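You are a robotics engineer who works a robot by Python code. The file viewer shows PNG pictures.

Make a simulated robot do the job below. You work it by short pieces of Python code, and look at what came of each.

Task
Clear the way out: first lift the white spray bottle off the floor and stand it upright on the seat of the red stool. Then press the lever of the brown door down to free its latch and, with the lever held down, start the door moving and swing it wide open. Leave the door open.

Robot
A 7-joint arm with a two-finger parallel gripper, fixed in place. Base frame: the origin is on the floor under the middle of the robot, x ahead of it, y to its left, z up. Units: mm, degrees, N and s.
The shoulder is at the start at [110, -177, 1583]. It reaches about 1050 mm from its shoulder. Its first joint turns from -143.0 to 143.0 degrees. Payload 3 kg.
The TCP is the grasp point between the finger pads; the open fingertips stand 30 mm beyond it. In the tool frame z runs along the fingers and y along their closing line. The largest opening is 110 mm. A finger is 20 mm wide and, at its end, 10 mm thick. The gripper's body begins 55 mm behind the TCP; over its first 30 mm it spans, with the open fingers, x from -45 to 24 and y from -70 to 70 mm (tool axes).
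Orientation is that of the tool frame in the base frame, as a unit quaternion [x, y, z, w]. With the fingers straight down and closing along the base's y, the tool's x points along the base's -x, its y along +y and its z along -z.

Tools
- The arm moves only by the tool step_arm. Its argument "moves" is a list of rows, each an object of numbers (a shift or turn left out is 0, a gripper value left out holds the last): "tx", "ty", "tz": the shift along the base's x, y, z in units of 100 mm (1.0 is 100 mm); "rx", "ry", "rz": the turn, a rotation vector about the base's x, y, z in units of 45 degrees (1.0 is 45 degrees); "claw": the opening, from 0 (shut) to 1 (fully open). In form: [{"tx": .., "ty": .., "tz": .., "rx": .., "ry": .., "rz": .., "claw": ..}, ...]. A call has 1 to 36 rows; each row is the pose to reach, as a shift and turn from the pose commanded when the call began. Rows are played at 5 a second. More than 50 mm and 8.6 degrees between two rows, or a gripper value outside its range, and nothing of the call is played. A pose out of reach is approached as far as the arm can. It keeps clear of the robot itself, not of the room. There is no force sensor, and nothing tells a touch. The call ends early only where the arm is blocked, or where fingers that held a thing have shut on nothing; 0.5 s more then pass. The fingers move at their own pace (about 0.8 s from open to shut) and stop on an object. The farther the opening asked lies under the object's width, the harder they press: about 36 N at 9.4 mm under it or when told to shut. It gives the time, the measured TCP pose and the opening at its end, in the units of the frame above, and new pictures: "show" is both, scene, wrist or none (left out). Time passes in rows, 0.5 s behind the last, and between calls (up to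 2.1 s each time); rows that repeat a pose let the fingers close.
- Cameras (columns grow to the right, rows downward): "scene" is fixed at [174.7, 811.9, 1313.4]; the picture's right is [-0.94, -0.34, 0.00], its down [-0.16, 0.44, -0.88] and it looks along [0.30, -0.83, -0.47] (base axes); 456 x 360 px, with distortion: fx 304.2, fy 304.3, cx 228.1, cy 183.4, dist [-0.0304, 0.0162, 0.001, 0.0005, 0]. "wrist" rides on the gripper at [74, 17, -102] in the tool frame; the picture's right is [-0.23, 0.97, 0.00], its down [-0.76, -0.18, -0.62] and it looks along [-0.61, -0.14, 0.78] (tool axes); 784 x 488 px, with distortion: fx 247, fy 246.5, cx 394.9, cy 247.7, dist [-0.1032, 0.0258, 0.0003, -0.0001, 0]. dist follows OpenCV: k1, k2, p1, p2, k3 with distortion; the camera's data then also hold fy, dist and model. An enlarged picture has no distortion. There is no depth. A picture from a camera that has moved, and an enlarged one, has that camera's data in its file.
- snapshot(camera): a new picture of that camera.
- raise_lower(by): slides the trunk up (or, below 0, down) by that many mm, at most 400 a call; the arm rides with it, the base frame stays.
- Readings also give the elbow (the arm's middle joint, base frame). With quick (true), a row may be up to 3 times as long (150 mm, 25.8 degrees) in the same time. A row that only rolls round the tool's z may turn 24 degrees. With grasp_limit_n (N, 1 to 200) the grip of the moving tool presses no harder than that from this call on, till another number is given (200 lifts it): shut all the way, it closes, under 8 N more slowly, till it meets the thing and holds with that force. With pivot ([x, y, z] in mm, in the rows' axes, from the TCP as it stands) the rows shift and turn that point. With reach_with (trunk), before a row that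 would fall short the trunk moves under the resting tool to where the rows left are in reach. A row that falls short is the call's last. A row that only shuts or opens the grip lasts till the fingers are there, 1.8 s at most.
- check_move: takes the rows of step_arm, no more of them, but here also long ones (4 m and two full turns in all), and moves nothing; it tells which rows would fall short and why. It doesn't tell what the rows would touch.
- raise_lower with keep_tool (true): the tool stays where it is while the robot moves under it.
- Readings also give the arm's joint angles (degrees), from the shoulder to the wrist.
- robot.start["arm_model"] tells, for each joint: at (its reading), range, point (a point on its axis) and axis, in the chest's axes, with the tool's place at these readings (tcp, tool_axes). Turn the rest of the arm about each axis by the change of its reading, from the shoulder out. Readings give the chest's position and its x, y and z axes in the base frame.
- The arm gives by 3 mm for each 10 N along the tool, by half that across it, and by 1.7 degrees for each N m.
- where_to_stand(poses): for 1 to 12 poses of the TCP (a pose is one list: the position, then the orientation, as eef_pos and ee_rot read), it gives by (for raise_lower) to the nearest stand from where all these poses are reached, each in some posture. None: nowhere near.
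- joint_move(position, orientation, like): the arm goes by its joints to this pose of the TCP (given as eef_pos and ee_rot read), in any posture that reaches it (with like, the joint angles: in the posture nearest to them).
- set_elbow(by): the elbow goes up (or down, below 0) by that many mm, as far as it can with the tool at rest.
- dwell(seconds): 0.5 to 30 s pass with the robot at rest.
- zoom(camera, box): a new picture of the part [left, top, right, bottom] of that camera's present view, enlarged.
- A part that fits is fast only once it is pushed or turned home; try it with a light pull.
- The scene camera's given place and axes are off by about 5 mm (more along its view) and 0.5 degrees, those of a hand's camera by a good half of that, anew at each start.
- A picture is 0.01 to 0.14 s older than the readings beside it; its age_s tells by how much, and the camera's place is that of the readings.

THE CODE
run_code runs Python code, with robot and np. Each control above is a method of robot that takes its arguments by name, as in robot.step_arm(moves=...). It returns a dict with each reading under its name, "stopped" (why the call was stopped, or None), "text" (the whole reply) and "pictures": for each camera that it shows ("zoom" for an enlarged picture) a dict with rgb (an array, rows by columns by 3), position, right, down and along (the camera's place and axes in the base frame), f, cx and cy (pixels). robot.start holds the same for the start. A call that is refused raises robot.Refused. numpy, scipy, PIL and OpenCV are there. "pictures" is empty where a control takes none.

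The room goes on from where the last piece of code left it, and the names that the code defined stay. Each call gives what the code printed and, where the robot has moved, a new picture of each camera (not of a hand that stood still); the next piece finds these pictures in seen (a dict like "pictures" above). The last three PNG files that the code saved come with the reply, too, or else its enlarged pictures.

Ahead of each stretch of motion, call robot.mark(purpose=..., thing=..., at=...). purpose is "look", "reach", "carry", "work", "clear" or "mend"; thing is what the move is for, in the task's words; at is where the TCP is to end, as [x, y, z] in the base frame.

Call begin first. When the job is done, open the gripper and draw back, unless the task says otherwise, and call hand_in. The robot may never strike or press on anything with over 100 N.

Request:
begin()

```text
The code runs in /workdir/runs/start0.
time_s: 0.0
eef_pos: [470.1, -599.5, 1086.9]
ee_rot: [0.0, 1.0, 0.0, -0.001]
gripper_width: 110.0
joint angles: [12.8, 12.6, 35.1, 17.2, 57.6, -39.4, -35.6]
elbow: [293.6, -470.0, 1286.7]
trunk travel left (down, up): [-890.0, 0.0]
chest position: [1.3, -4.2, 1497.9]
chest axes: [[1.0, -0.0002, -0.0012], [0.0002, 1.0, 0.0027], [0.0012, -0.0027, 1.0]]
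at 0 s; pictures: scene, wrist
```

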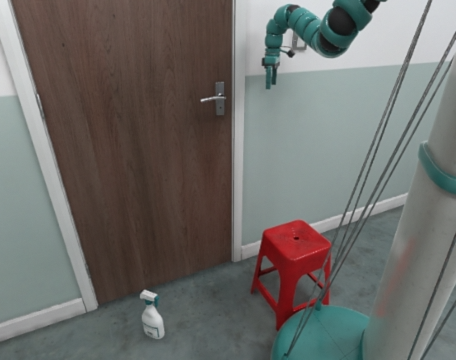

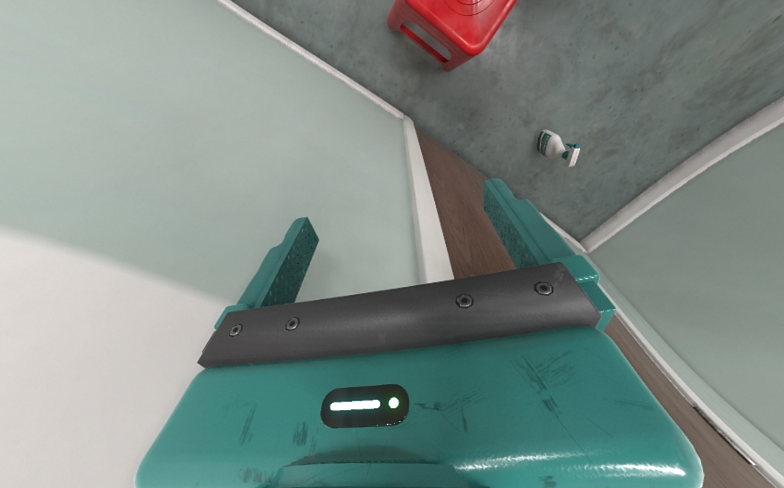

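```python
import json
s=robot.start
for k,v in s.items():
    if k!='pictures': print(k, v)
for c,p in s['pictures'].items():
    print(c,{k:(v if k!='rgb' else v.shape) for k,v in p.items()})
print([m for m in dir(robot) if not m.startswith('_')])
```

```text
stopped None
text time_s: 0.0
eef_pos: [470.1, -599.5, 1086.9]
ee_rot: [0.0, 1.0, 0.0, -0.001]
gripper_width: 110.0
joint angles: [12.8, 12.6, 35.1, 17.2, 57.6, -39.4, -35.6]
elbow: [293.6, -470.0, 1286.7]
trunk travel left (down, up): [-890.0, 0.0]
chest position: [1.3, -4.2, 1497.9]
chest axes: [[1.0, -0.0002, -0.0012], [0.0002, 1.0, 0.0027], [0.0012, -0.0027, 1.0]]
time_s 0.0
eef_pos [470.1, -599.5, 1086.9]
ee_rot [0.0, 1.0, 0.0, -0.001]
gripper_width 110.0
joint angles [12.8, 12.6, 35.1, 17.2, 57.6, -39.4, -35.6]
elbow [293.6, -470.0, 1286.7]
trunk travel left (down, up) [-890.0, 0.0]
chest position [1.3, -4.2, 1497.9]
chest axes [[1.0, -0.0002, -0.0012], [0.0002, 1.0, 0.0027], [0.0012, -0.0027, 1.0]]
arm_model {'at': [12.8, 12.57, 35.13, 17.18, 57.62, -39.39, -35.64], 'range': [[-141.0, 141.0], [-24.0, 37.0], [-36.0, 36.0], [-17.0, 37.0], [-164.0, 164.0], [-39.0, 39.0], [-172.0, 172.0]], 'point': [[108.0, -172.9, 85.7], [149.1, -182.8, -121.8], [211.6, -235.6, -215.2], [292.5, -468.0, -208.3], [339.2, -501.3, -177.3], [467.1, -593.2, -211.8], [467.1, -593.4, -271.8]], 'axis': [[0.0012, -0.0027, -1.0], [-0.6649, -2.9254, 0.007], [-1.5413, 0.3473, -1.2262], [-2.5488, -0.7985, 2.9776], [0.7157, -0.5116, 0.4754], [-1.7483, -2.4379, 0.0081], [0.0013, -0.0043, -1.0]], 'slides': [False, False, False, False, False, False, False], 'tcp': [467.3, -594.0, -406.8], 'tool_axes': [[-1.0, 0.0, -0.0013], [0.0, 1.0, -0.0043], [0.0013, -0.0043, -1.0]]}
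scene {'position': array([ 174.7,  811.9, 1313.4]), 'right': array([-0.9421, -0.3352,  0.    ]), 'down': array([-0.1575,  0.4427, -0.8827]), 'along': array([ 0.2959, -0.8316, -0.4699]), 'f': 304.2, 'cx': 228.1, 'cy': 183.4, 'fy': 304.3, 'dist': array([-0.0304,  0.0162,  0.001 ,  0.0005,  0.    ]), 'model': 'radial', 'age_s': 0.097, 'rgb': (360, 456, 3)}
wrist {'position': array([ 396.5, -582.9, 1189. ]), 'right': array([2.269e-01, 9.739e-01, 6.000e-04]), 'down': array([ 0.762 , -0.1779,  0.6227]), 'along': array([ 0.6066, -0.1409, -0.7825]), 'f': 247.0, 'cx': 394.9, 'cy': 247.7, 'fy': 246.5, 'dist': array([-1.032e-01,  2.580e-02,  3.000e-04, -1.000e-04,  0.000e+00]), 'model': 'radial', 'age_s': 0.033, 'rgb': (488, 784, 3)}
['Refused', 'start']
at 0 s; pictures: none, as the robot has not moved
```

```python
from PIL import Image
import cv2
Z={}
def zm(name,cam,box):
    r=robot.zoom(camera=cam,box=box)
    p=r['pictures']['zoom']; Z[name]=p
    Image.fromarray(p['rgb']).save(name+'.png')
    print(name,{k:(v if k!='rgb' else v.shape) for k,v in p.items()})
    return p
zm('s_lever','scene',[180,70,256,130])
zm('s_bottle','scene',[110,280,196,348])
zm('s_stool','scene',[220,205,380,335])
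```

```text
s_lever {'position': array([ 174.7,  811.9, 1313.4]), 'right': array([-0.9421, -0.3352,  0.    ]), 'down': array([-0.1575,  0.4427, -0.8827]), 'along': array([ 0.2959, -0.8316, -0.4699]), 'f': 1806.2, 'cx': 288.3, 'cy': 677.0, 'age_s': 0.097, 'rgb': (360, 456, 3)}
s_bottle {'position': array([ 174.7,  811.9, 1313.4]), 'right': array([-0.9421, -0.3352,  0.    ]), 'down': array([-0.1575,  0.4427, -0.8827]), 'along': array([ 0.2959, -0.8316, -0.4699]), 'f': 1581.2, 'cx': 621.7, 'cy': -503.3, 'age_s': 0.097, 'rgb': (360, 456, 3)}
s_stool {'position': array([ 174.7,  811.9, 1313.4]), 'right': array([-0.9421, -0.3352,  0.    ]), 'down': array([-0.1575,  0.4427, -0.8827]), 'along': array([ 0.2959, -0.8316, -0.4699]), 'f': 833.5, 'cx': 29.0, 'cy': -59.3, 'age_s': 0.097, 'rgb': (360, 456, 3)}
at 0 s; pictures: s_lever.png, s_bottle.png, s_stool.png
```

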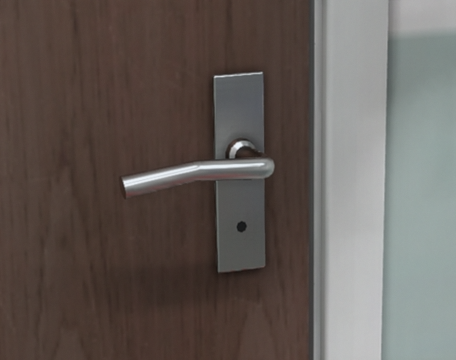

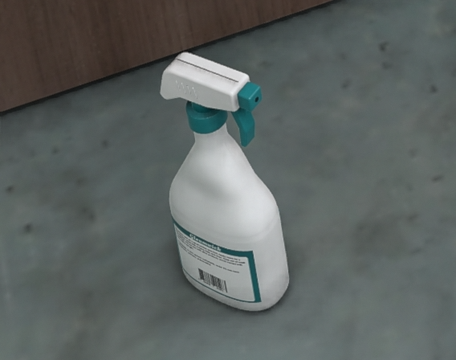

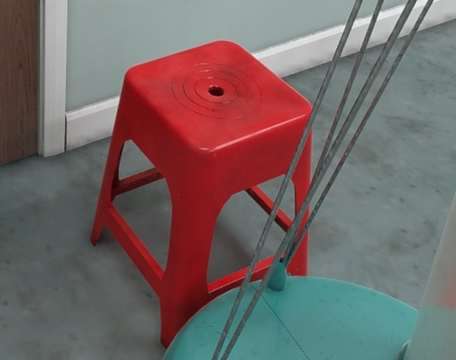

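```python
zm('w_bottle','wrist',[510,110,620,185])
zm('w_stool','wrist',[370,0,530,100])
Image.fromarray(s['pictures']['scene']['rgb']).resize((1368,1080),Image.LANCZOS).save('scene3.png')
```

```text
w_bottle {'position': array([ 396.5, -582.9, 1189. ]), 'right': array([2.269e-01, 9.739e-01, 6.000e-04]), 'down': array([ 0.762 , -0.1779,  0.6227]), 'along': array([ 0.6066, -0.1409, -0.7825]), 'f': 1375.3, 'cx': -630.3, 'cy': 848.7, 'age_s': 0.033, 'rgb': (488, 784, 3)}
w_stool {'position': array([ 396.5, -582.9, 1189. ]), 'right': array([2.269e-01, 9.739e-01, 6.000e-04]), 'down': array([ 0.762 , -0.1779,  0.6227]), 'along': array([ 0.6066, -0.1409, -0.7825]), 'f': 986.9, 'cx': 146.3, 'cy': 1102.9, 'age_s': 0.033, 'rgb': (488, 784, 3)}
at 0 s; pictures: w_bottle.png, w_stool.png, scene3.png
```

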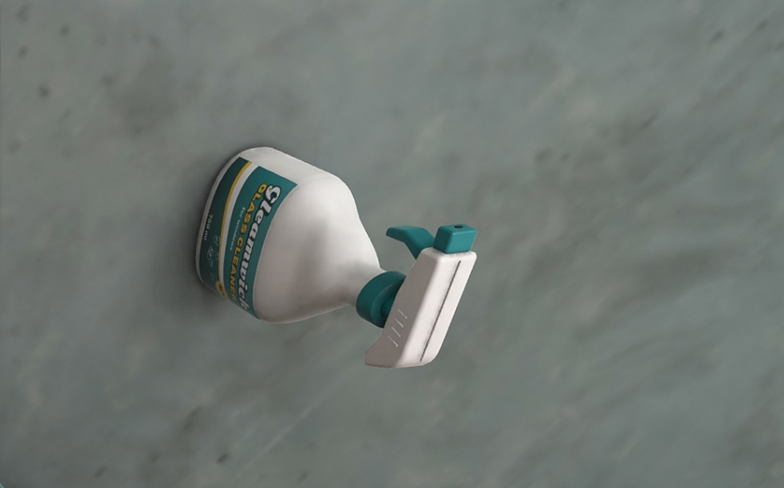

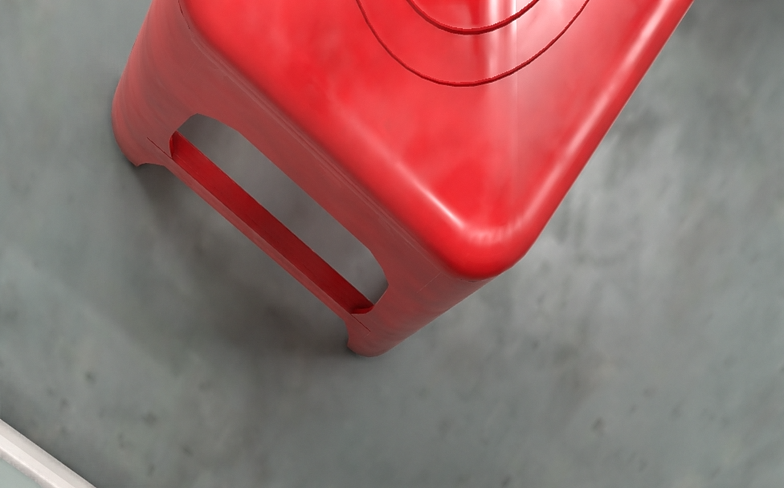

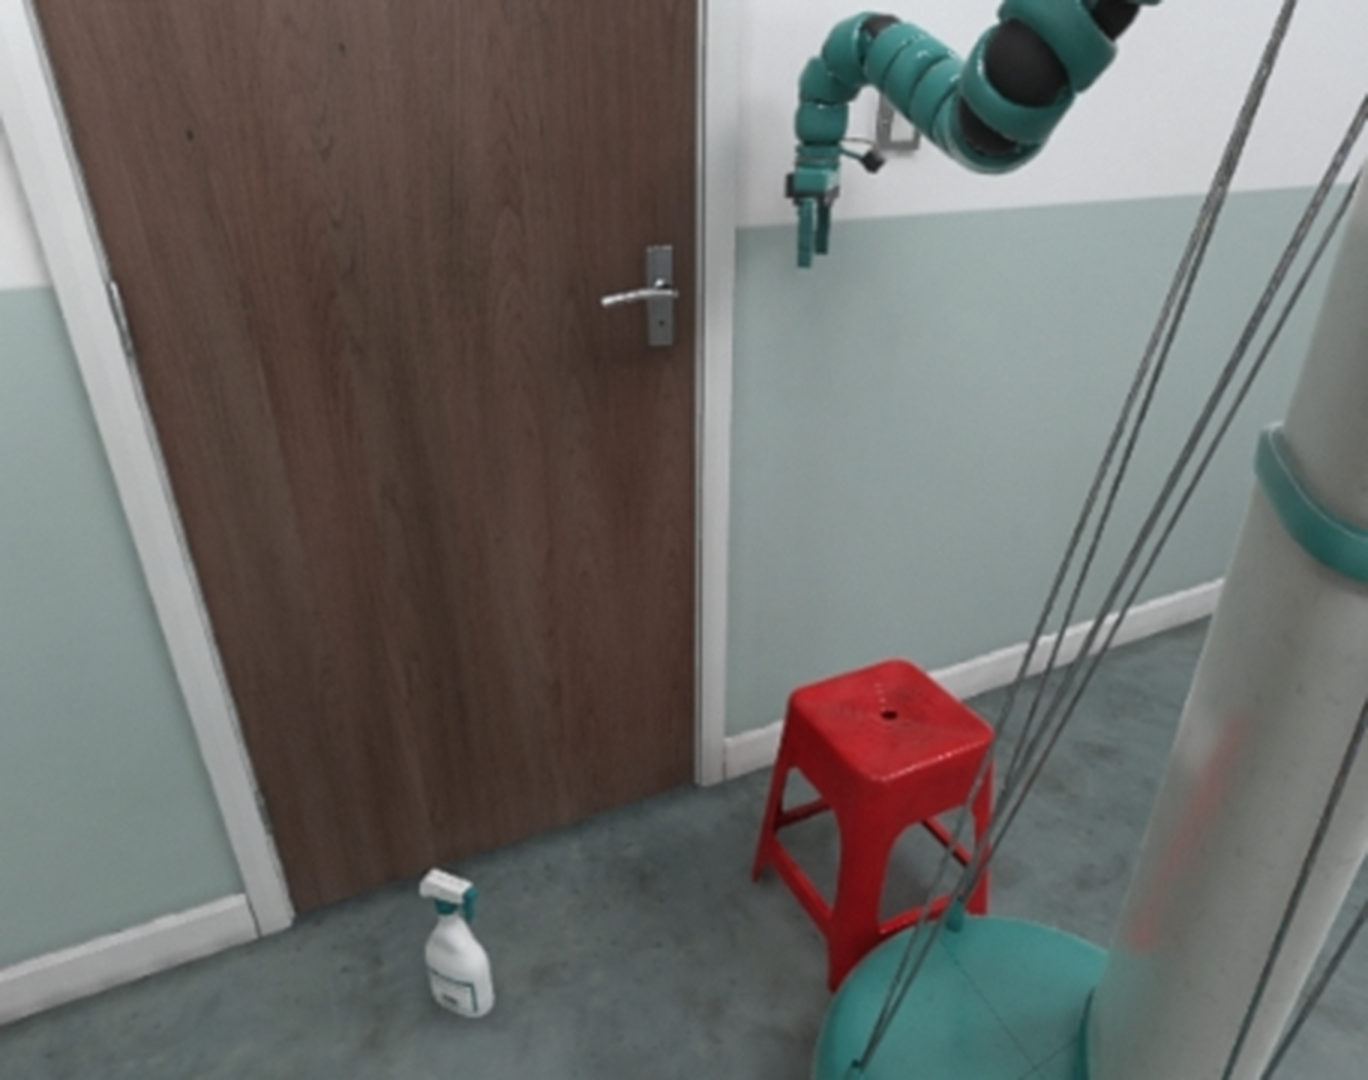

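```python
from scipy.spatial.transform import Rotation as R, Slerp
np.set_printoptions(precision=1,suppress=True,linewidth=160)
def ray(p,u,v):
    if 'dist' in p:
        K=np.array([[p['f'],0,p['cx']],[0,p.get('fy',p['f']),p['cy']],[0,0,1]])
        xy=cv2.undistortPointsIter(np.array([[[u,v]]],float),K,np.array(p['dist'],float),None,None,(3,100,1e-9))[0,0]
    else: xy=[(u-p['cx'])/p['f'],(v-p['cy'])/p['f']]
    d=xy[0]*np.array(p['right'])+xy[1]*np.array(p['down'])+np.array(p['along'])
    return np.array(p['position'],float),d/np.linalg.norm(d)
def proj(p,X):
    d=np.array(X,float)-p['position']
    z=d@p['along'];x=d@p['right']/z;y=d@p['down']/z
    if 'dist' in p:
        k1,k2,p1,p2,k3=p['dist'];r2=x*x+y*y;k=1+k1*r2+k2*r2*r2+k3*r2**3
        x,y=x*k+2*p1*x*y+p2*(r2+2*x*x),y*k+p1*(r2+2*y*y)+2*p2*x*y
    return np.array([p['cx']+p['f']*x,p['cy']+p.get('fy',p['f'])*y]).T
def onz(p,u,v,z=0):
    o,d=ray(p,u,v);return o+d*(z-o[2])/d[2]
def onplane(p,u,v,P,n):
    o,d=ray(p,u,v);return o+d*((np.array(P)-o)@n)/(d@n)
def tri(*obs):
    A=np.zeros((3,3));b=np.zeros(3);rs=[ray(*o) for o in obs]
    for o,d in rs:
        M=np.eye(3)-np.outer(d,d);A+=M;b+=M@o
    X=np.linalg.solve(A,b)
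    return X,[round(float(np.linalg.norm(np.cross(X-o,d))),1) for o,d in rs]
S=s['pictures']['scene'];W=s['pictures']['wrist']
print('nozzle',tri((Z['s_bottle'],257,99),(Z['w_bottle'],458,227)))
print('top line front',tri((Z['s_bottle'],239,81),(Z['w_bottle'],460,261)))
print('top line back',tri((Z['s_bottle'],178,59),(Z['w_bottle'],419,362)))
print('collar',tri((Z['s_bottle'],206,117),(Z['w_bottle'],383,299)))
for n,(u,v) in dict(door_hinge_bot=(296,915),door_latch_bot=(696,783),frameL=(262,937),frameL2=(292,926),frameR=(702,786),frameR2=(724,781),skirtL=(0,1025),skirtR=(1220,610)).items():
    print(n,onz(S,(u+.5)/3-.5,(v+.5)/3-.5))
zm('s_hingefoot','scene',[50,250,150,330])
zm('s_latchfoot','scene',[195,225,275,285])
zm('s_hinge','scene',[5,70,95,140])
```

```text
nozzle (array([778.4,  39.9, 252.7]), [6.5, 6.5])
top line front (array([795.4,  37.7, 265.4]), [6.6, 6.6])
top line back (array([860.9,  30.3, 260.2]), [7.3, 7.3])
collar (array([838.3,  34.6, 202.2]), [6.7, 6.7])
door_hinge_bot [1191.4   -0.2    0. ]
door_latch_bot [ 637.9 -555.8    0. ]
frameL [1214.8   57.5    0. ]
frameL2 [1181.9   21.2    0. ]
frameR [ 623.3 -551.5    0. ]
frameR2 [ 584.9 -581.     0. ]
skirtL [1484.2  328.6    0. ]
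skirtR [ -499.7 -1683.1     0. ]
s_hingefoot {'position': array([ 174.7,  811.9, 1313.4]), 'right': array([-0.9, -0.3,  0. ]), 'down': array([-0.2,  0.4, -0.9]), 'along': array([ 0.3, -0.8, -0.5]), 'f': 1344.0, 'cx': 799.3, 'cy': -295.1, 'age_s': 0.097, 'rgb': (360, 456, 3)}
s_latchfoot {'position': array([ 174.7,  811.9, 1313.4]), 'right': array([-0.9, -0.3,  0. ]), 'down': array([-0.2,  0.4, -0.9]), 'along': array([ 0.3, -0.8, -0.5]), 'f': 1728.9, 'cx': 188.6, 'cy': -227.8, 'age_s': 0.097, 'rgb': (360, 456, 3)}
s_hinge {'position': array([ 174.7,  811.9, 1313.4]), 'right': array([-0.9, -0.3,  0. ]), 'down': array([-0.2,  0.4, -0.9]), 'along': array([ 0.3, -0.8, -0.5]), 'f': 1499.1, 'cx': 1116.4, 'cy': 571.6, 'age_s': 0.097, 'rgb': (360, 456, 3)}
at 0 s; pictures: s_hingefoot.png, s_latchfoot.png, s_hinge.png
```

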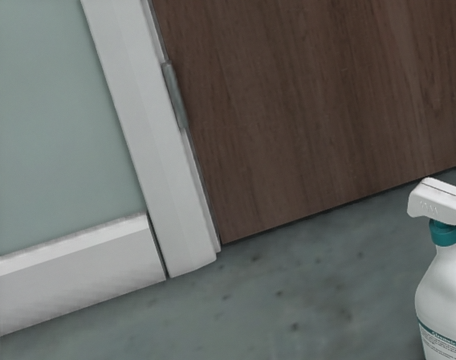

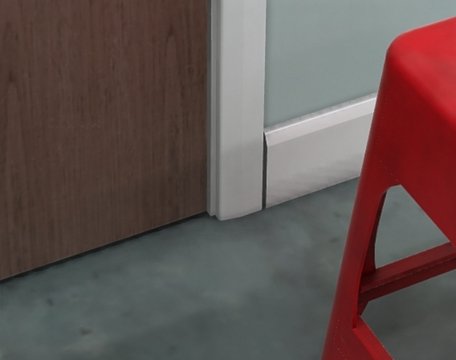

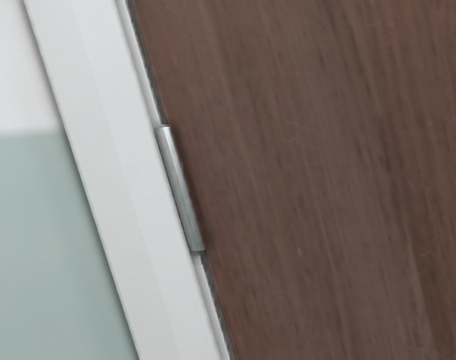

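```python
print('leg L scene',onz(Z['s_stool'],94,245))
print('leg near scene',onz(Z['s_stool'],166,349))
print('leg wrist1',onz(Z['w_stool'],135,165),'leg wrist2',onz(Z['w_stool'],365,357))
for z in (400,420,440,460,480):
    print(z,'hole',onz(Z['s_stool'],216,91,z),'corners',[onz(Z['s_stool'],u,v,z)[:2] for u,v in [(126,72),(226,40),(311,108),(208,151)]],'wr corner',onz(Z['w_stool'],490,245,z))
print('door foot',onz(Z['s_hingefoot'],222,246,8),onz(Z['s_hingefoot'],420,179,8),onz(Z['s_latchfoot'],0,279,8),onz(Z['s_latchfoot'],207,211,8))
print('frame',onz(Z['s_hingefoot'],170,279),onz(Z['s_hingefoot'],217,259),onz(Z['s_latchfoot'],219,221),onz(Z['s_latchfoot'],261,210))
print('skirt',onz(Z['s_hingefoot'],0,337),onz(Z['s_hingefoot'],165,280),onz(Z['s_latchfoot'],267,208),onz(Z['s_latchfoot'],360,177))
zm('w_latchfoot','wrist',[360,85,460,160])
zm('w_hingefoot','wrist',[545,205,635,275])
zm('s_base','scene',[240,230,420,360])
```

```text
leg L scene [ 448.2 -342.3    0. ]
leg near scene [ 267.7 -163.1    0. ]
leg wrist1 [ 292.5 -568.2    0. ] leg wrist2 [ 473.3 -384.2    0. ]
400 hole [ 256.2 -388.9  400. ] corners [array([ 416.9, -389.4]), array([ 261.2, -551. ]), array([  97.8, -396.6]), array([ 245.7, -232.4])] wr corner [ 410.3 -372.5  400. ]
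420 hole [ 254.4 -362.6  420. ] corners [array([ 411.6, -363.1]), array([ 259.3, -521.2]), array([  99.5, -370.2]), array([ 244.1, -209.6])] wr corner [ 410.  -377.9  420. ]
440 hole [ 252.6 -336.3  440. ] corners [array([ 406.3, -336.8]), array([ 257.4, -491.4]), array([ 101.2, -343.7]), array([ 242.6, -186.7])] wr corner [ 409.6 -383.2  440. ]
460 hole [ 250.9 -310.   460. ] corners [array([ 401. , -310.5]), array([ 255.5, -461.5]), array([ 102.9, -317.2]), array([ 241. , -163.8])] wr corner [ 409.3 -388.5  460. ]
480 hole [ 249.1 -283.7  480. ] corners [array([ 395.7, -284.2]), array([ 253.6, -431.7]), array([ 104.6, -290.8]), array([ 239.5, -141. ])] wr corner [ 408.9 -393.9  480. ]
door foot [1182.5    6.2    8. ] [1020.5 -158.6    8. ] [ 806.2 -379.9    8. ] [ 637.3 -547.8    8. ]
frame [1213.3   58.9    0. ] [1181.5   18.2    0. ] [ 622.7 -545.7    0. ] [ 584.9 -577.5    0. ]
skirt [1335.3  182.6    0. ] [1217.7   62.     0. ] [ 579.6 -582.7    0. ] [ 496.2 -665.7    0. ]
w_latchfoot {'position': array([ 396.5, -582.9, 1189. ]), 'right': array([0.2, 1. , 0. ]), 'down': array([ 0.8, -0.2,  0.6]), 'along': array([ 0.6, -0.1, -0.8]), 'f': 1460.7, 'cx': 297.1, 'cy': 1015.2, 'age_s': 0.033, 'rgb': (488, 784, 3)}
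w_hingefoot {'position': array([ 396.5, -582.9, 1189. ]), 'right': array([0.2, 1. , 0. ]), 'down': array([ 0.8, -0.2,  0.6]), 'along': array([ 0.6, -0.1, -0.8]), 'f': 1574.1, 'cx': -941.7, 'cy': 298.6, 'age_s': 0.033, 'rgb': (488, 784, 3)}
s_base {'position': array([ 174.7,  811.9, 1313.4]), 'right': array([-0.9, -0.3,  0. ]), 'down': array([-0.2,  0.4, -0.9]), 'along': array([ 0.3, -0.8, -0.5]), 'f': 761.2, 'cx': -29.8, 'cy': -101.9, 'age_s': 0.097, 'rgb': (360, 456, 3)}
at 0 s; pictures: w_latchfoot.png, w_hingefoot.png, s_base.png
```

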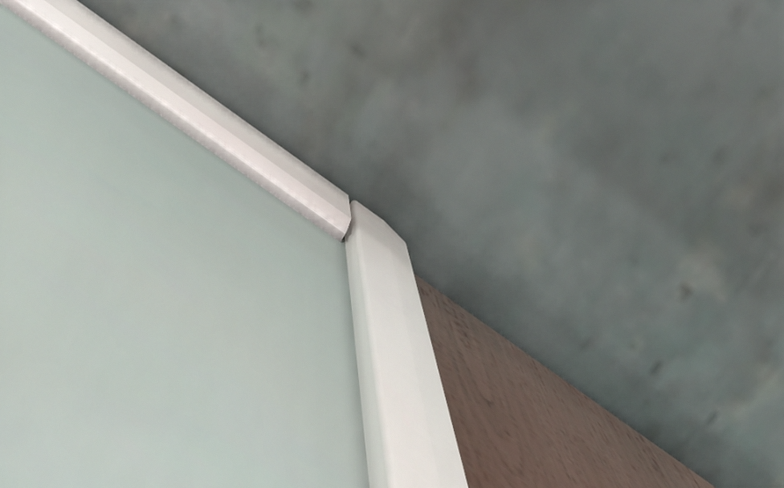

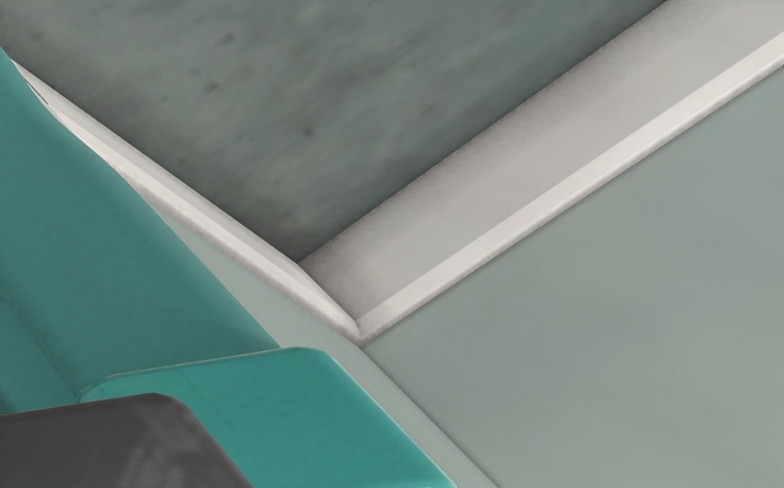

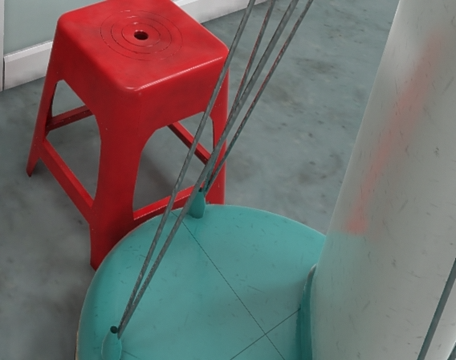

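```python
print(onz(Z['w_latchfoot'],354,200),onz(Z['w_latchfoot'],407,243))
print('door',onz(Z['w_latchfoot'],417,275,8),onz(Z['w_latchfoot'],712,486,8))
print('skirt',onz(Z['w_latchfoot'],80,0),onz(Z['w_latchfoot'],348,194),onz(Z['w_hingefoot'],20,63),onz(Z['w_hingefoot'],297,262),onz(Z['w_hingefoot'],667,0))
p=zm('s_grip','scene',[235,25,320,95])
print(proj(p,[470.1,-599.5+55,1056.9]),proj(p,[470.1,-599.5-55,1056.9]),proj(p,W['position']))
zm('s_seat','scene',[258,212,338,268])
zm('s_top','scene',[250,0,456,160])
```

```text
[ 596.6 -586.8    0. ] [ 632.7 -554.6    0. ]
door [ 653.7 -551.5    8. ] [ 859.3 -348.3    8. ]
skirt [ 438.8 -741.4    0. ] [ 591.9 -590.2    0. ] [1253.8   70.1    0. ] [1542.1  357.     0. ] [1313.3  590.4    0. ]
s_grip {'position': array([ 174.7,  811.9, 1313.4]), 'right': array([-0.9, -0.3,  0. ]), 'down': array([-0.2,  0.4, -0.9]), 'along': array([ 0.3, -0.8, -0.5]), 'f': 1533.1, 'cx': -23.4, 'cy': 806.5, 'age_s': 0.097, 'rgb': (360, 456, 3)}
[179.  323.8] [205.6 302.5] [285.3 158.6]
s_seat {'position': array([ 174.7,  811.9, 1313.4]), 'right': array([-0.9, -0.3,  0. ]), 'down': array([-0.2,  0.4, -0.9]), 'along': array([ 0.3, -0.8, -0.5]), 'f': 1723.5, 'cx': -169.3, 'cy': -141.9, 'age_s': 0.097, 'rgb': (360, 456, 3)}
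s_top {'position': array([ 174.7,  811.9, 1313.4]), 'right': array([-0.9, -0.3,  0. ]), 'down': array([-0.2,  0.4, -0.9]), 'along': array([ 0.3, -0.8, -0.5]), 'f': 662.9, 'cx': -47.9, 'cy': 408.3, 'age_s': 0.097, 'rgb': (360, 456, 3)}
at 0 s; pictures: s_grip.png, s_seat.png, s_top.png
```

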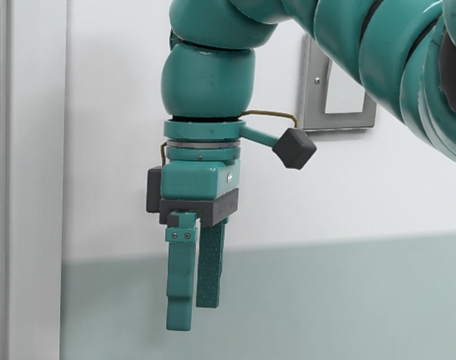

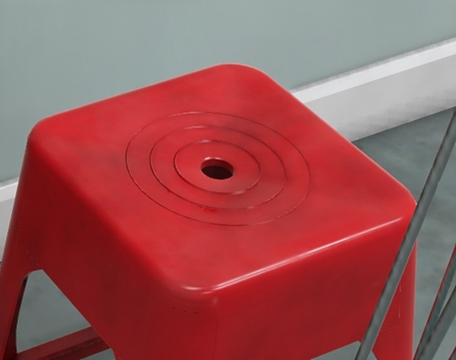

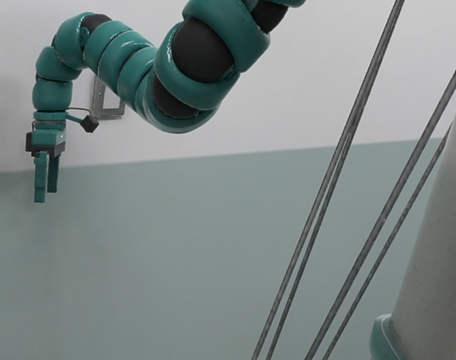

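```python
Rdown=R.from_quat([0,1,0,0])
def qd(yaw,tilt=0):
    return (R.from_euler('z',yaw,degrees=True)*R.from_euler('y',-tilt,degrees=True)*Rdown)
def wts(poses):
    r=robot.where_to_stand(poses=[list(map(float,p))+list(map(float,q.as_quat())) for p,q in poses]);return r['text']
print(wts([([825,35,235],qd(-6))]))
print(wts([([825,35,235],qd(-6)),([825,35,400],qd(-6))]))
for yaw in (-6,-45,-70):
    print(yaw,wts([([260,-385,645],qd(yaw))]))
    print(yaw,wts([([825,35,235],qd(-6)),([260,-385,645],qd(yaw)),([260,-385,700],qd(yaw))]))
```

```text
by: None
by: None
-6 by: -100.0
-6 by: None
-45 by: -100.0
-45 by: None
-70 by: -100.0
-70 by: None
at 0 s; pictures: scene, wrist
```

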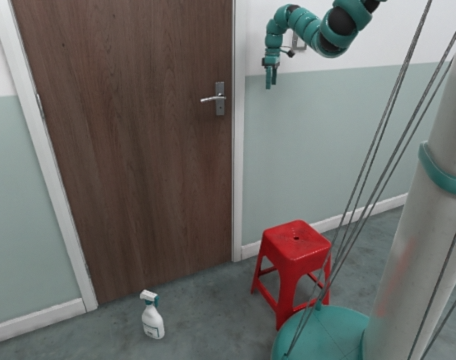

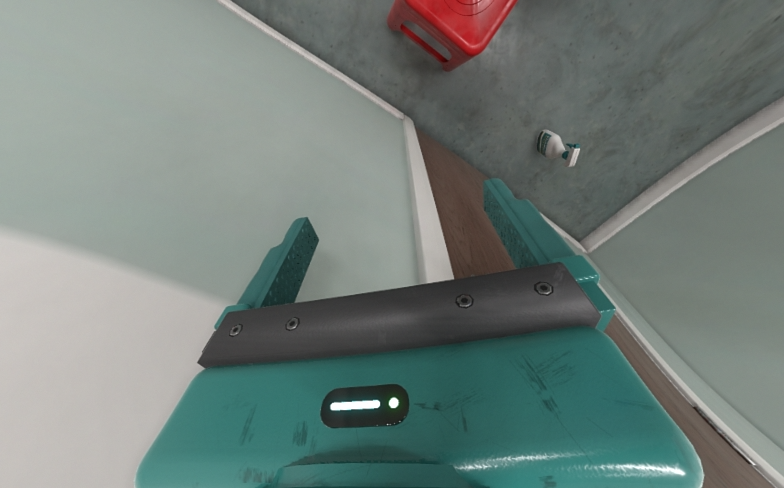

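```python
for tilt in (10,20,30,45,60):
    print(tilt,wts([([825,35,235],qd(-6,tilt))]),wts([([840,35,205],qd(-6,tilt))]),[ (yaw,wts([([260,-385,645],qd(yaw,tilt))])) for yaw in (-6,-45,-80,-120)])
```

```text
10 by: None by: None [(-6, 'by: -100.0'), (-45, 'by: -100.0'), (-80, 'by: -100.0'), (-120, 'by: -100.0')]
20 by: None by: None [(-6, 'by: -100.0'), (-45, 'by: -100.0'), (-80, 'by: -100.0'), (-120, 'by: -200.0')]
30 by: -800.0 by: -800.0 [(-6, 'by: -200.0'), (-45, 'by: -100.0'), (-80, 'by: -100.0'), (-120, 'by: -200.0')]
45 by: -800.0 by: -800.0 [(-6, 'by: -200.0'), (-45, 'by: -200.0'), (-80, 'by: -200.0'), (-120, 'by: -200.0')]
60 by: -800.0 by: -800.0 [(-6, 'by: -200.0'), (-45, 'by: -200.0'), (-80, 'by: -200.0'), (-120, 'by: -200.0')]
at 0 s; pictures: scene, wrist
```

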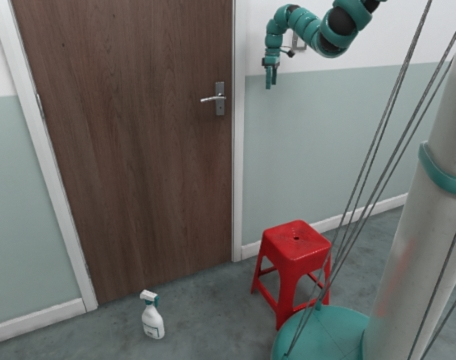

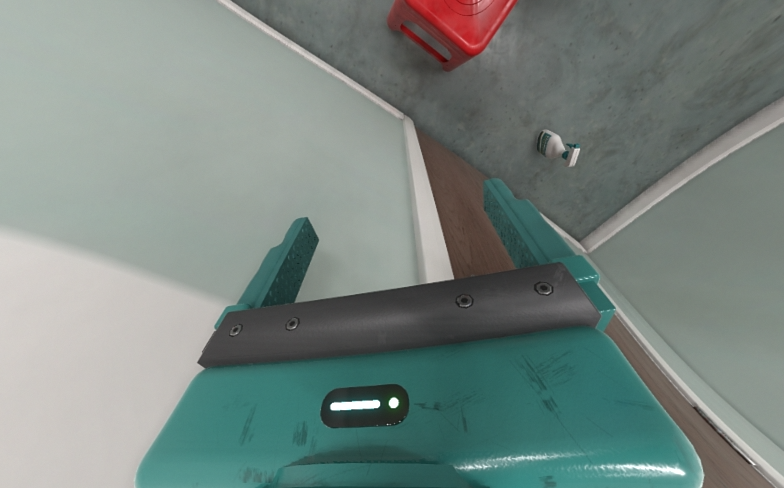

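```python
for z in (200,250,300,350,400):
    print(z,onz(Z['s_base'],198,192,z),onz(Z['s_base'],114,330,z),'rim',onz(Z['s_base'],80,310,z-60))
nD=np.array([-1,1,0])/2**.5; tD=np.array([1,1,0])/2**.5
def dplane(off): return np.array([1192,0,0])+nD*off
for n,(u,v,off) in dict(plateTL=(214,76,6),plateTR=(263,72,6),plateBL=(219,272,6),plateBR=(266,267,6),rose=(242,153,8),bend=(262,168,55),mid=(195,171,55),tip=(124,186,55),edge=(311,160,0)).items():
    X=onplane(Z['s_lever'],u,v,dplane(off),nD);print(n,X,'r',(X-dplane(0))@tD)
print('hinge',onplane(Z['s_hinge'],163,127,dplane(6),nD),onplane(Z['s_hinge'],198,252,dplane(6),nD),onplane(Z['s_hingefoot'],166,63,dplane(6),nD))
AM=s['arm_model']; Q0=np.array(AM['at']);PT=np.array(AM['point']);AX=np.array(AM['axis']);RG=np.array(AM['range'])
def fk(q,chest=np.array([1.3,-4.2,1497.9])):
    Rm=np.eye(3);t=np.zeros(3);pts=[]
    for i in range(7):
        pts.append(Rm@PT[i]+t)
        r=R.from_rotvec(AX[i]*np.radians(q[i]-Q0[i])).as_matrix()
        t=t+Rm@(PT[i]-r@PT[i]);Rm=Rm@r
    return Rm@np.array(AM['tcp'])+t+chest,Rm@np.array(AM['tool_axes']).T,np.array(pts)+chest
print(fk(Q0));print(fk(np.zeros(7)))
```

```text
200 [ 110.4 -233.2  200. ] [207.5  73.6 200. ] rim [267.3  18.9 140. ]
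250 [ 113.3 -186.3  250. ] [206.  106.7 250. ] rim [263.4  52.7 190. ]
300 [ 116.1 -139.3  300. ] [204.5 139.9 300. ] rim [259.4  86.4 240. ]
350 [119.  -92.4 350. ] [203. 173. 350.] rim [255.5 120.2 290. ]
400 [121.9 -45.5 400. ] [201.6 206.2 400. ] rim [251.5 154.  340. ]
plateTL [ 695.9 -487.6 1076.2] r -695.6194027744208
plateTR [ 667.5 -516.1 1076.1] r -735.8238999791103
plateBL [ 695.1 -488.4  928.2] r -696.7702040321096
plateBR [ 666.4 -517.2  927.4] r -737.361426478509
rose [ 679.5 -501.2 1018.3] r -716.8227498172715
bend [ 649.6 -464.6 1016.7] r -712.0314245678076
mid [ 687.7 -426.5 1019.6] r -658.1805310276023
tip [ 727.  -387.2 1014.2] r -602.6066825112536
edge [ 640.8 -551.2 1005.8] r -779.4942186893231
hinge [1188.4    4.9 1089.4] [1189.1    5.6  998.2] [1188.3    4.8  289.3]
(array([ 468.6, -598.2, 1091.1]), array([[-1.,  0.,  0.],
       [ 0.,  1., -0.],
       [-0., -0., -1.]]), array([[ 109.3, -177.1, 1583.6],
       [ 150.4, -187. , 1376.1],
       [ 212.9, -239.8, 1282.7],
       [ 293.8, -472.2, 1289.6],
       [ 340.5, -505.5, 1320.6],
       [ 468.4, -597.4, 1286.1],
       [ 468.4, -597.6, 1226.1]]))
(array([ 154.2, -217.2,  653.7]), array([[-1., -0.,  0.],
       [-0.,  1., -0.],
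       [-0., -0., -1.]]), array([[ 109.3, -177.1, 1583.6],
       [ 151.5, -177.7, 1376.1],
       [ 151.7, -215.4, 1257.8],
       [ 258.9, -216.1, 1036.2],
       [ 259. , -216.2,  971. ],
       [ 154. , -216.6,  848.7],
       [ 154. , -216.8,  788.7]]))
at 0 s; pictures: none, as the robot has not moved
```

```python
from scipy.optimize import least_squares
def rx(a):c,s_=np.cos(a),np.sin(a);return np.array([[1,0,0],[0,c,-s_],[0,s_,c]])
def ry(a):c,s_=np.cos(a),np.sin(a);return np.array([[c,0,s_],[0,1,0],[-s_,0,c]])
def rz(a):c,s_=np.cos(a),np.sin(a);return np.array([[c,-s_,0],[s_,c,0],[0,0,1]])
def fk(q,dz=0):
    q=np.radians(q);p=np.array([109.5,-177.,1583+dz]);M=rz(-q[0]);pts=[p]
    ch=[(85,ry(-q[1])),(65,ry(-q[1])),(65,ry(-q[1])),(65,rx(-q[2])),(65,rx(-q[2]))]+[(65,ry(-q[3]))]*4+[(65,rz(-q[4])),(70,ry(-q[5])),(60,ry(-q[5])),(60,ry(-q[5])),(60,rz(-q[6])),(135,np.eye(3))]
    for L,r in ch:
        p=p-L*M[:,2];M=M@r;pts.append(p)
    return p,M@np.diag([-1,1,-1]),np.array(pts)
p,M,pts=fk(Q0);print(p,np.round(M,3).tolist());print(pts[[3,5,9,10,13,14]]-(PT+[1.3,-4.2,1497.9]))
def ik(P,Q,q0,dz=0,w=0.02):
    Rm=Q.as_matrix();q0=np.clip(q0,RG[:,0]+.01,RG[:,1]-.01);mult=np.array([1,3,2,4,1,3,1])
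    def f(q):
        p,M,_=fk(q,dz);return np.r_[p-P,300*R.from_matrix(M@Rm.T).as_rotvec(),w*(q-q0)*mult]
    r=least_squares(f,q0,bounds=(RG[:,0],RG[:,1]));return r.x,np.linalg.norm(r.fun[:6])
def rows(P0,Q0_,poses):
    out=[]
    for it in poses:
        P,Q=it[0],it[1];d=(np.array(P)-P0)/100;rv=(Q*Q0_.inv()).as_rotvec(degrees=True)/45
        r=dict(tx=float(d[0]),ty=float(d[1]),tz=float(d[2]),rx=float(rv[0]),ry=float(rv[1]),rz=float(rv[2]))
        if len(it)>2 and it[2] is not None:r['claw']=float(it[2])
        out.append(r)
    return out
def bez(ctrl,t):
    c=[np.array(x,float) for x in ctrl]
    while len(c)>1:c=[a*(1-t)+b*t for a,b in zip(c,c[1:])]
    return c[0]
def ease(n,a=0.25):
    t=(np.arange(n)+.5)/n;v=np.minimum(1,np.minimum(t,1-t)/a+0.1);c=np.cumsum(v);return c/c[-1]
def path(ctrl,Qa,Qb,n,ca=None,cb=None):
    sl=Slerp([0,1],R.concatenate([Qa,Qb]))
    return [(bez(ctrl,t),sl(min(t,1)),None if ca is None else ca+(cb-ca)*min(t,1)) for t in ease(n)]
def steps(P0,Q0_,poses):
    ps=[(P0,Q0_)]+poses
    return max(np.linalg.norm(np.array(b[0])-a[0]) for a,b in zip(ps,ps[1:])),max(np.degrees((b[1]*a[1].inv()).magnitude()) for a,b in zip(ps,ps[1:]))
CP=np.array(s['eef_pos']);CQ=R.from_quat(s['ee_rot'])
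Qg=qd(-6,35);G=np.array([824,35,243.]);zt=Qg.apply([0,0,1])
pre=G-140*zt+[0,0,800]
pl=path([CP,[480,-200,1150],pre],CQ,Qg,24,1,0.75);print(pre,steps(CP,CQ,pl))
q=Q0
for P,Q,c in pl:
    q,e=ik(P,Q,q);print(P,q,round(e,1),fk(q)[2][9],round((P-dplane(0))@nD))
print(fk(q,-800)[2])
q,e=ik(G,Qg,q,-800);print(q,e)
print(robot.check_move(moves=rows(CP,CQ,pl+[(G+[0,0,800],Qg)]))['text'])
```

```text
[ 468.8 -596.7 1099.4] [[-1.0, 0.0, 0.0], [0.0, 1.0, -0.001], [-0.0, -0.001, -1.0]]
Traceback (most recent call last):
  File "code10", line 11, in <module>
    p,M,pts=fk(Q0);print(p,np.round(M,3).tolist());print(pts[[3,5,9,10,13,14]]-(PT+[1.3,-4.2,1497.9]))
                                                         ~~~~~~~~~~~~~~~~~~~~~^^~~~~~~~~~~~~~~~~~~~~~
ValueError: operands could not be broadcast together with shapes (6,3) (7,3)
at 0 s; pictures: none, as the robot has not moved
```

```python
print(pts[[0,3,5,9,10,13,14]]-(PT+[1.3,-4.2,1497.9]))
LL=np.array([85,65,65,65,65,70,60,60,135.])
def fk(q,dz=0,LL_=None):
    l=LL if LL_ is None else LL_
    q=np.radians(q);p=np.array([109.5,-177.,1583+dz]);M=rz(-q[0]);pts=[p]
    ch=[(l[0],ry(-q[1])),(l[1],ry(-q[1])),(l[1],ry(-q[1])),(l[2],rx(-q[2])),(l[2],rx(-q[2]))]+[(l[3],ry(-q[3]))]*4+[(l[4],rz(-q[4])),(l[5],ry(-q[5])),(l[6],ry(-q[5])),(l[6],ry(-q[5])),(l[7],rz(-q[6])),(l[8],np.eye(3))]
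    for L,r in ch:
        p=p-L*M[:,2];M=M@r;pts.append(p)
    return p,M@np.diag([-1,1,-1]),np.array(pts)
L0=LL.copy();tg=np.vstack([PT,AM['tcp']])+[1.3,-4.2,1497.9]
r=least_squares(lambda l:np.r_[(fk(Q0,0,l)[2][[0,3,5,9,10,13,14,15]]-tg).ravel(),0.02*(l-L0)],L0);LL=r.x;print(LL,r.fun[:24].reshape(8,3))
def ik(P,Q,q0,dz=0,w=0.02):
    Rm=Q.as_matrix();q0=np.clip(q0,RG[:,0]+.01,RG[:,1]-.01);mult=np.array([1,3,2,4,1,3,1])
    def f(q):
        p,M,_=fk(q,dz);return np.r_[p-P,300*R.from_matrix(M@Rm.T).as_rotvec(),w*(q-q0)*mult]
    r=least_squares(f,q0,bounds=(RG[:,0],RG[:,1]));return r.x,np.linalg.norm(r.fun[:6])
def rows(P0,Q0_,poses):
    out=[]
    for it in poses:
        P,Q=it[0],it[1];d=(np.array(P)-P0)/100;rv=(Q*Q0_.inv()).as_rotvec(degrees=True)/45
        r=dict(tx=float(d[0]),ty=float(d[1]),tz=float(d[2]),rx=float(rv[0]),ry=float(rv[1]),rz=float(rv[2]))
        if len(it)>2 and it[2] is not None:r['claw']=float(it[2])
        out.append(r)
    return out
def bez(ctrl,t):
    c=[np.array(x,float) for x in ctrl]
    while len(c)>1:c=[a*(1-t)+b*t for a,b in zip(c,c[1:])]
    return c[0]
def ease(n,a=0.25):
    t=(np.arange(n)+.5)/n;v=np.minimum(1,np.minimum(t,1-t)/a+0.1);c=np.cumsum(v);return c/c[-1]
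def path(ctrl,Qa,Qb,n,ca=None,cb=None):
    sl=Slerp([0,1],R.concatenate([Qa,Qb]))
    return [(bez(ctrl,t),sl(min(t,1)),None if ca is None else ca+(cb-ca)*min(t,1)) for t in ease(n)]
def steps(P0,Q0_,poses):
    ps=[(P0,Q0_)]+poses
    return max(np.linalg.norm(np.array(b[0])-a[0]) for a,b in zip(ps,ps[1:])),max(np.degrees((b[1]*a[1].inv()).magnitude()) for a,b in zip(ps,ps[1:]))
CP=np.array(s['eef_pos']);CQ=R.from_quat(s['ee_rot'])
Qg=qd(-6,35);G=np.array([824,35,243.]);zt=Qg.apply([0,0,1])
pre=G-140*zt+[0,0,800]
pl=path([CP,[480,-200,1150],pre],CQ,Qg,24,1,0.75);print(pre,steps(CP,CQ,pl))
q=Q0
for P,Q,c in pl:
    q,e=ik(P,Q,q);print(P,q,round(e,1),fk(q)[2][9],round((P-dplane(0))@nD))
print(fk(q,-800)[2])
q,e=ik(G,Qg,q,-800);print(q,e)
print(robot.check_move(moves=rows(CP,CQ,pl+[(G+[0,0,800],Qg)]))['text'])
```

```text
[[ 0.2  0.1 -0.6]
 [-0.2  0.7 -0.4]
 [-0.5  1.1 -0.5]
 [-0.6  1.6 -1.1]
 [-0.7  1.6 -1.4]
 [ 0.3  1.   8.3]
 [ 0.3  1.1  8.3]]
[ 83.6  65.3  65.   65.5  65.2  60.1  64.6  60.  135. ] [[ 0.2  0.1 -0.6]
 [ 0.   0.7  0.4]
 [-0.3  1.   0.3]
 [ 0.2 -0.1 -0.3]
 [ 0.2 -0.2 -0.5]
 [ 0.2 -0.1  0. ]
 [ 0.2  0.1 -0. ]
 [ 0.   0.5 -0. ]]
[ 744.1   43.4 1157.7] (np.float64(39.827855230764456), np.float64(1.8577872610171524))
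[ 470.3 -591.9 1088.1] [ 11.5  12.1  36.   17.1  59.8 -39.  -34.5] 0.4 [ 292.1 -469.5 1288.8] 92
[ 470.8 -577.4 1090.4] [ 13.9  11.3  36.   18.8  64.2 -39.  -29.6] 2.6 [ 280.1 -470.  1286.1] 102
[ 471.9 -556.2 1093.6] [ 17.1  10.4  36.   20.9  69.3 -39.  -23.2] 3.6 [ 266.7 -469.5 1284.7] 116
[ 474.  -528.5 1097.9] [ 20.3   9.8  36.   23.3  74.6 -39.  -15.7] 2.4 [ 255.6 -467.3 1285.3] 134
[ 477.4 -494.6 1102.9] [ 23.    9.3  36.   25.8  79.7 -38.9  -7.4] 0.0 [ 248.3 -462.9 1287.7] 156
[ 482.7 -455.6 1108.6] [ 25.2   8.9  36.   28.3  84.3 -38.4   1.6] 0.0 [ 244.4 -456.2 1290.3] 179
[ 489.4 -417.4 1113.9] [ 26.1   8.7  36.   30.4  87.6 -37.8  10. ] 0.0 [ 246.3 -448.1 1293.6] 202
[ 497.4 -380.  1119. ] [ 25.8   8.7  35.8  32.1  89.5 -37.3  17.9] 0.0 [ 253.6 -438.5 1296.4] 222
[ 506.9 -343.5 1123.7] [ 24.3   8.7  35.5  33.5  90.2 -37.   25.4] 0.0 [ 265.6 -427.1 1298.7] 242
[ 517.7 -307.8 1128.2] [ 21.5   8.8  35.1  34.6  89.8 -36.8  32.3] 0.0 [ 281.4 -413.4 1300.4] 259
[ 530.  -273.  1132.3] [ 17.4   8.9  34.9  35.2  88.5 -36.7  38.6] 0.0 [ 299.7 -397.  1301.6] 275
[ 543.6 -239.  1136.1] [ 12.3   8.9  34.7  35.4  86.3 -36.7  44. ] 0.0 [ 319.6 -377.6 1302.3] 289
[ 558.5 -205.9 1139.7] [  6.3   9.   34.7  35.3  83.3 -36.8  48.4] 0.0 [ 339.7 -355.3 1302.2] 302
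[ 574.9 -173.6 1142.9] [ -0.4   9.   34.8  34.8  79.5 -36.9  51.7] 0.0 [ 359.1 -330.2 1301.3] 314
[ 592.7 -142.2 1145.9] [ -7.7   9.   34.8  33.9  74.9 -37.   53.8] 0.0 [ 377.1 -302.6 1299.3] 323
[ 611.8 -111.7 1148.5] [-15.3   9.   34.8  32.6  69.5 -37.   54.8] 0.0 [ 393.1 -272.8 1296.2] 331
[ 632.4  -81.9 1150.8] [-23.1   9.1  34.6  31.1  63.3 -36.9  54.5] 0.0 [ 407.1 -241.1 1292. ] 338
[ 654.3  -53.1 1152.9] [-30.9   9.3  34.1  29.2  56.4 -36.7  53.1] 0.0 [ 418.9 -207.3 1287. ] 343
[ 677.6  -25.1 1154.6] [-38.4   9.8  33.2  27.   48.7 -36.1  50.5] 0.0 [ 428.7 -171.3 1281.5] 346
[ 698.4   -1.9 1155.8] [-44.4  10.5  32.1  24.9  41.5 -35.4  47.6] 0.0 [ 435.5 -138.7 1277.2] 348
[ 716.    16.3 1156.7] [-48.8  11.3  31.   23.1  35.3 -34.6  44.8] 0.0 [ 440.2 -111.  1274.5] 348
[ 729.6   29.7 1157.2] [-51.6  12.2  30.   21.6  30.3 -33.8  42.5] 0.0 [ 443.3  -89.2 1273.3] 348
[ 739.1   38.7 1157.5] [-53.3  12.8  29.1  20.5  26.7 -33.2  40.8] 0.0 [ 445.4  -74.  1273.1] 348
[ 744.1   43.4 1157.7] [-54.1  13.2  28.7  19.9  24.8 -32.8  40. ] 0.0 [ 446.5  -66.  1273.2] 347
[[ 109.5 -177.   783. ]
 [ 109.5 -177.   699.4]
 [ 118.3 -164.9  635.8]
 [ 135.3 -141.3  577.3]
 [ 159.6 -107.7  527.3]
 [ 206.2  -96.5  483.4]
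 [ 264.1 -110.4  456.2]
 [ 328.5 -109.7  444.9]
 [ 391.9  -94.2  450.8]
 [ 446.5  -66.   473.2]
 [ 485.6  -28.4  509.3]
 [ 521.7    6.1  542.6]
 [ 577.7   38.3  546.5]
 [ 632.9   55.1  517.4]
 [ 667.1   51.5  468.3]
 [ 744.1   43.4  357.7]]
[-42.5  18.6  14.2   9.4  -0.5 -21.8  28.9] 0.026638698131424433
every row is in reach
at 0 s; pictures: scene, wrist
```

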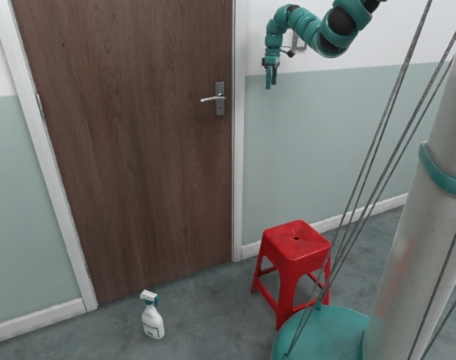

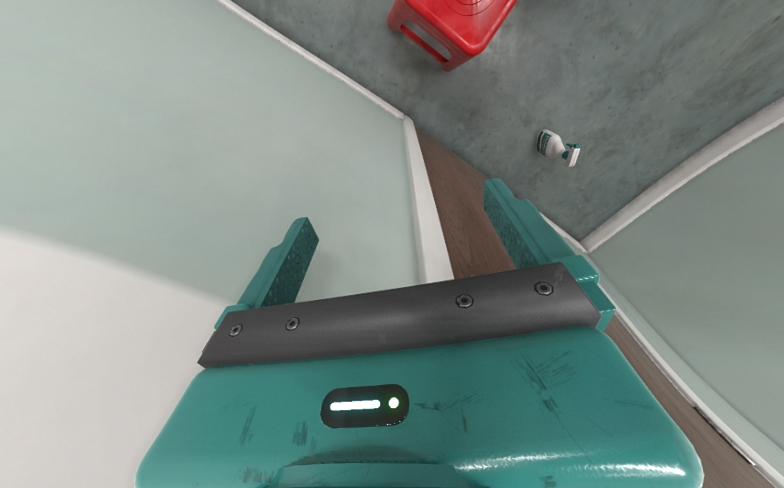

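```python
LAST=None;DZ=0
def rep(r):
    global LAST,DZ
    LAST=r;DZ=r['chest position'][2]-1497.9
    print(r['text'])
def go(poses,**kw):
    global CP,CQ
    r=robot.step_arm(moves=rows(CP,CQ,poses),**kw)
    CP,CQ=np.array(poses[-1][0],float),poses[-1][1]
    rep(r);print('cmd',CP,'err',np.array(r['eef_pos'])-CP,(R.from_quat(r['ee_rot'])*CQ.inv()).as_rotvec(degrees=True),'stopped',r['stopped'])
    return r
def trunk(by,**kw):
    global CP
    r=robot.raise_lower(by=by,**kw)
    if not kw.get('keep_tool'):CP=CP+[0,0,by]
    rep(r);print('cmd',CP,'err',np.array(r['eef_pos'])-CP,'stopped',r['stopped']);return r
robot.mark(purpose='reach',thing='white spray bottle',at=[824,35,243])
pl=path([CP,[480,-200,1120],pre],CQ,Qg,22)
print(steps(CP,CQ,pl))
r=go(pl)
print(fk(r['joint angles'],DZ-800)[2])
```

```text
(np.float64(42.8972925299372), np.float64(2.029448087380571))
time_s: 5.7
eef_pos: [743.8, 45.2, 1158.2]
ee_rot: [0.048, 0.953, -0.016, 0.3]
gripper_width: 110.0
joint angles: [-53.8, 13.2, 28.4, 20.3, 24.6, -33.2, 40.1]
elbow: [446.1, -62.8, 1272.4]
joints allow a turn about the tool's z of: [140.0, -210.0]
trunk travel left (down, up): [-890.0, 0.0]
chest position: [3.6, -0.5, 1498.7]
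chest axes: [[1.0, 0.0, -0.0018], [0.0, 1.0, 0.0006], [0.0018, -0.0006, 1.0]]
cmd [ 744.1   43.4 1157.7] err [-0.3  1.8  0.5] [-0.1  0.1  0.2] stopped None
[[ 109.5 -177.   783.8]
 [ 109.5 -177.   700.2]
 [ 118.3 -165.   636.6]
 [ 135.5 -141.5  578.1]
 [ 159.9 -108.1  528. ]
 [ 206.4  -96.9  484. ]
 [ 264.1 -110.9  456.4]
 [ 328.5 -109.8  444.9]
 [ 391.7  -93.9  451.1]
 [ 445.8  -65.1  474.1]
 [ 483.9  -27.1  511. ]
 [ 519.     7.8  544.9]
 [ 574.5   40.6  549.5]
 [ 629.7   57.8  520.5]
 [ 663.8   54.1  471.3]
 [ 740.6   45.8  360.6]]
at 6 s; pictures: scene, wrist
```

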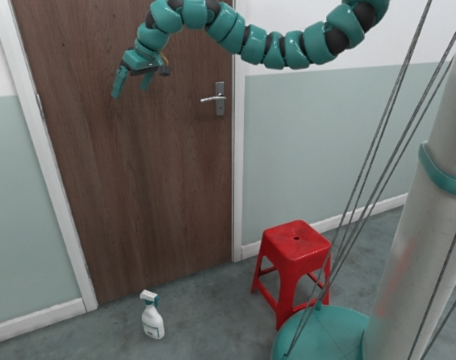

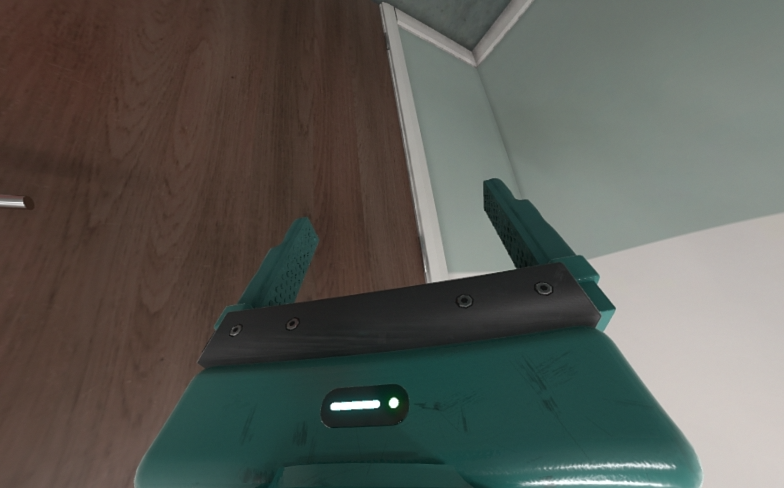

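```python
W1=seen['wrist']
zm('w1_hinge','wrist',[380,190,470,290])
zm('w1_foot','wrist',[355,0,435,60])
zm('w1_tip','wrist',[0,170,80,235])
```

```text
w1_hinge {'position': array([ 626.4,   75.1, 1198.8]), 'right': array([0.3, 1. , 0.1]), 'down': array([ 0.2, -0.2,  0.9]), 'along': array([ 0.9, -0.2, -0.3]), 'f': 1187.0, 'cx': 244.7, 'cy': 281.9, 'age_s': 0.049, 'rgb': (488, 784, 3)}
w1_foot {'position': array([ 626.4,   75.1, 1198.8]), 'right': array([0.3, 1. , 0.1]), 'down': array([ 0.2, -0.2,  0.9]), 'along': array([ 0.9, -0.2, -0.3]), 'f': 1649.0, 'cx': 391.0, 'cy': 1820.2, 'age_s': 0.049, 'rgb': (488, 784, 3)}
w1_tip {'position': array([ 626.4,   75.1, 1198.8]), 'right': array([0.3, 1. , 0.1]), 'down': array([ 0.2, -0.2,  0.9]), 'along': array([ 0.9, -0.2, -0.3]), 'f': 1653.1, 'cx': 2990.3, 'cy': 582.0, 'age_s': 0.049, 'rgb': (488, 784, 3)}
at 6 s; pictures: w1_hinge.png, w1_foot.png, w1_tip.png
```

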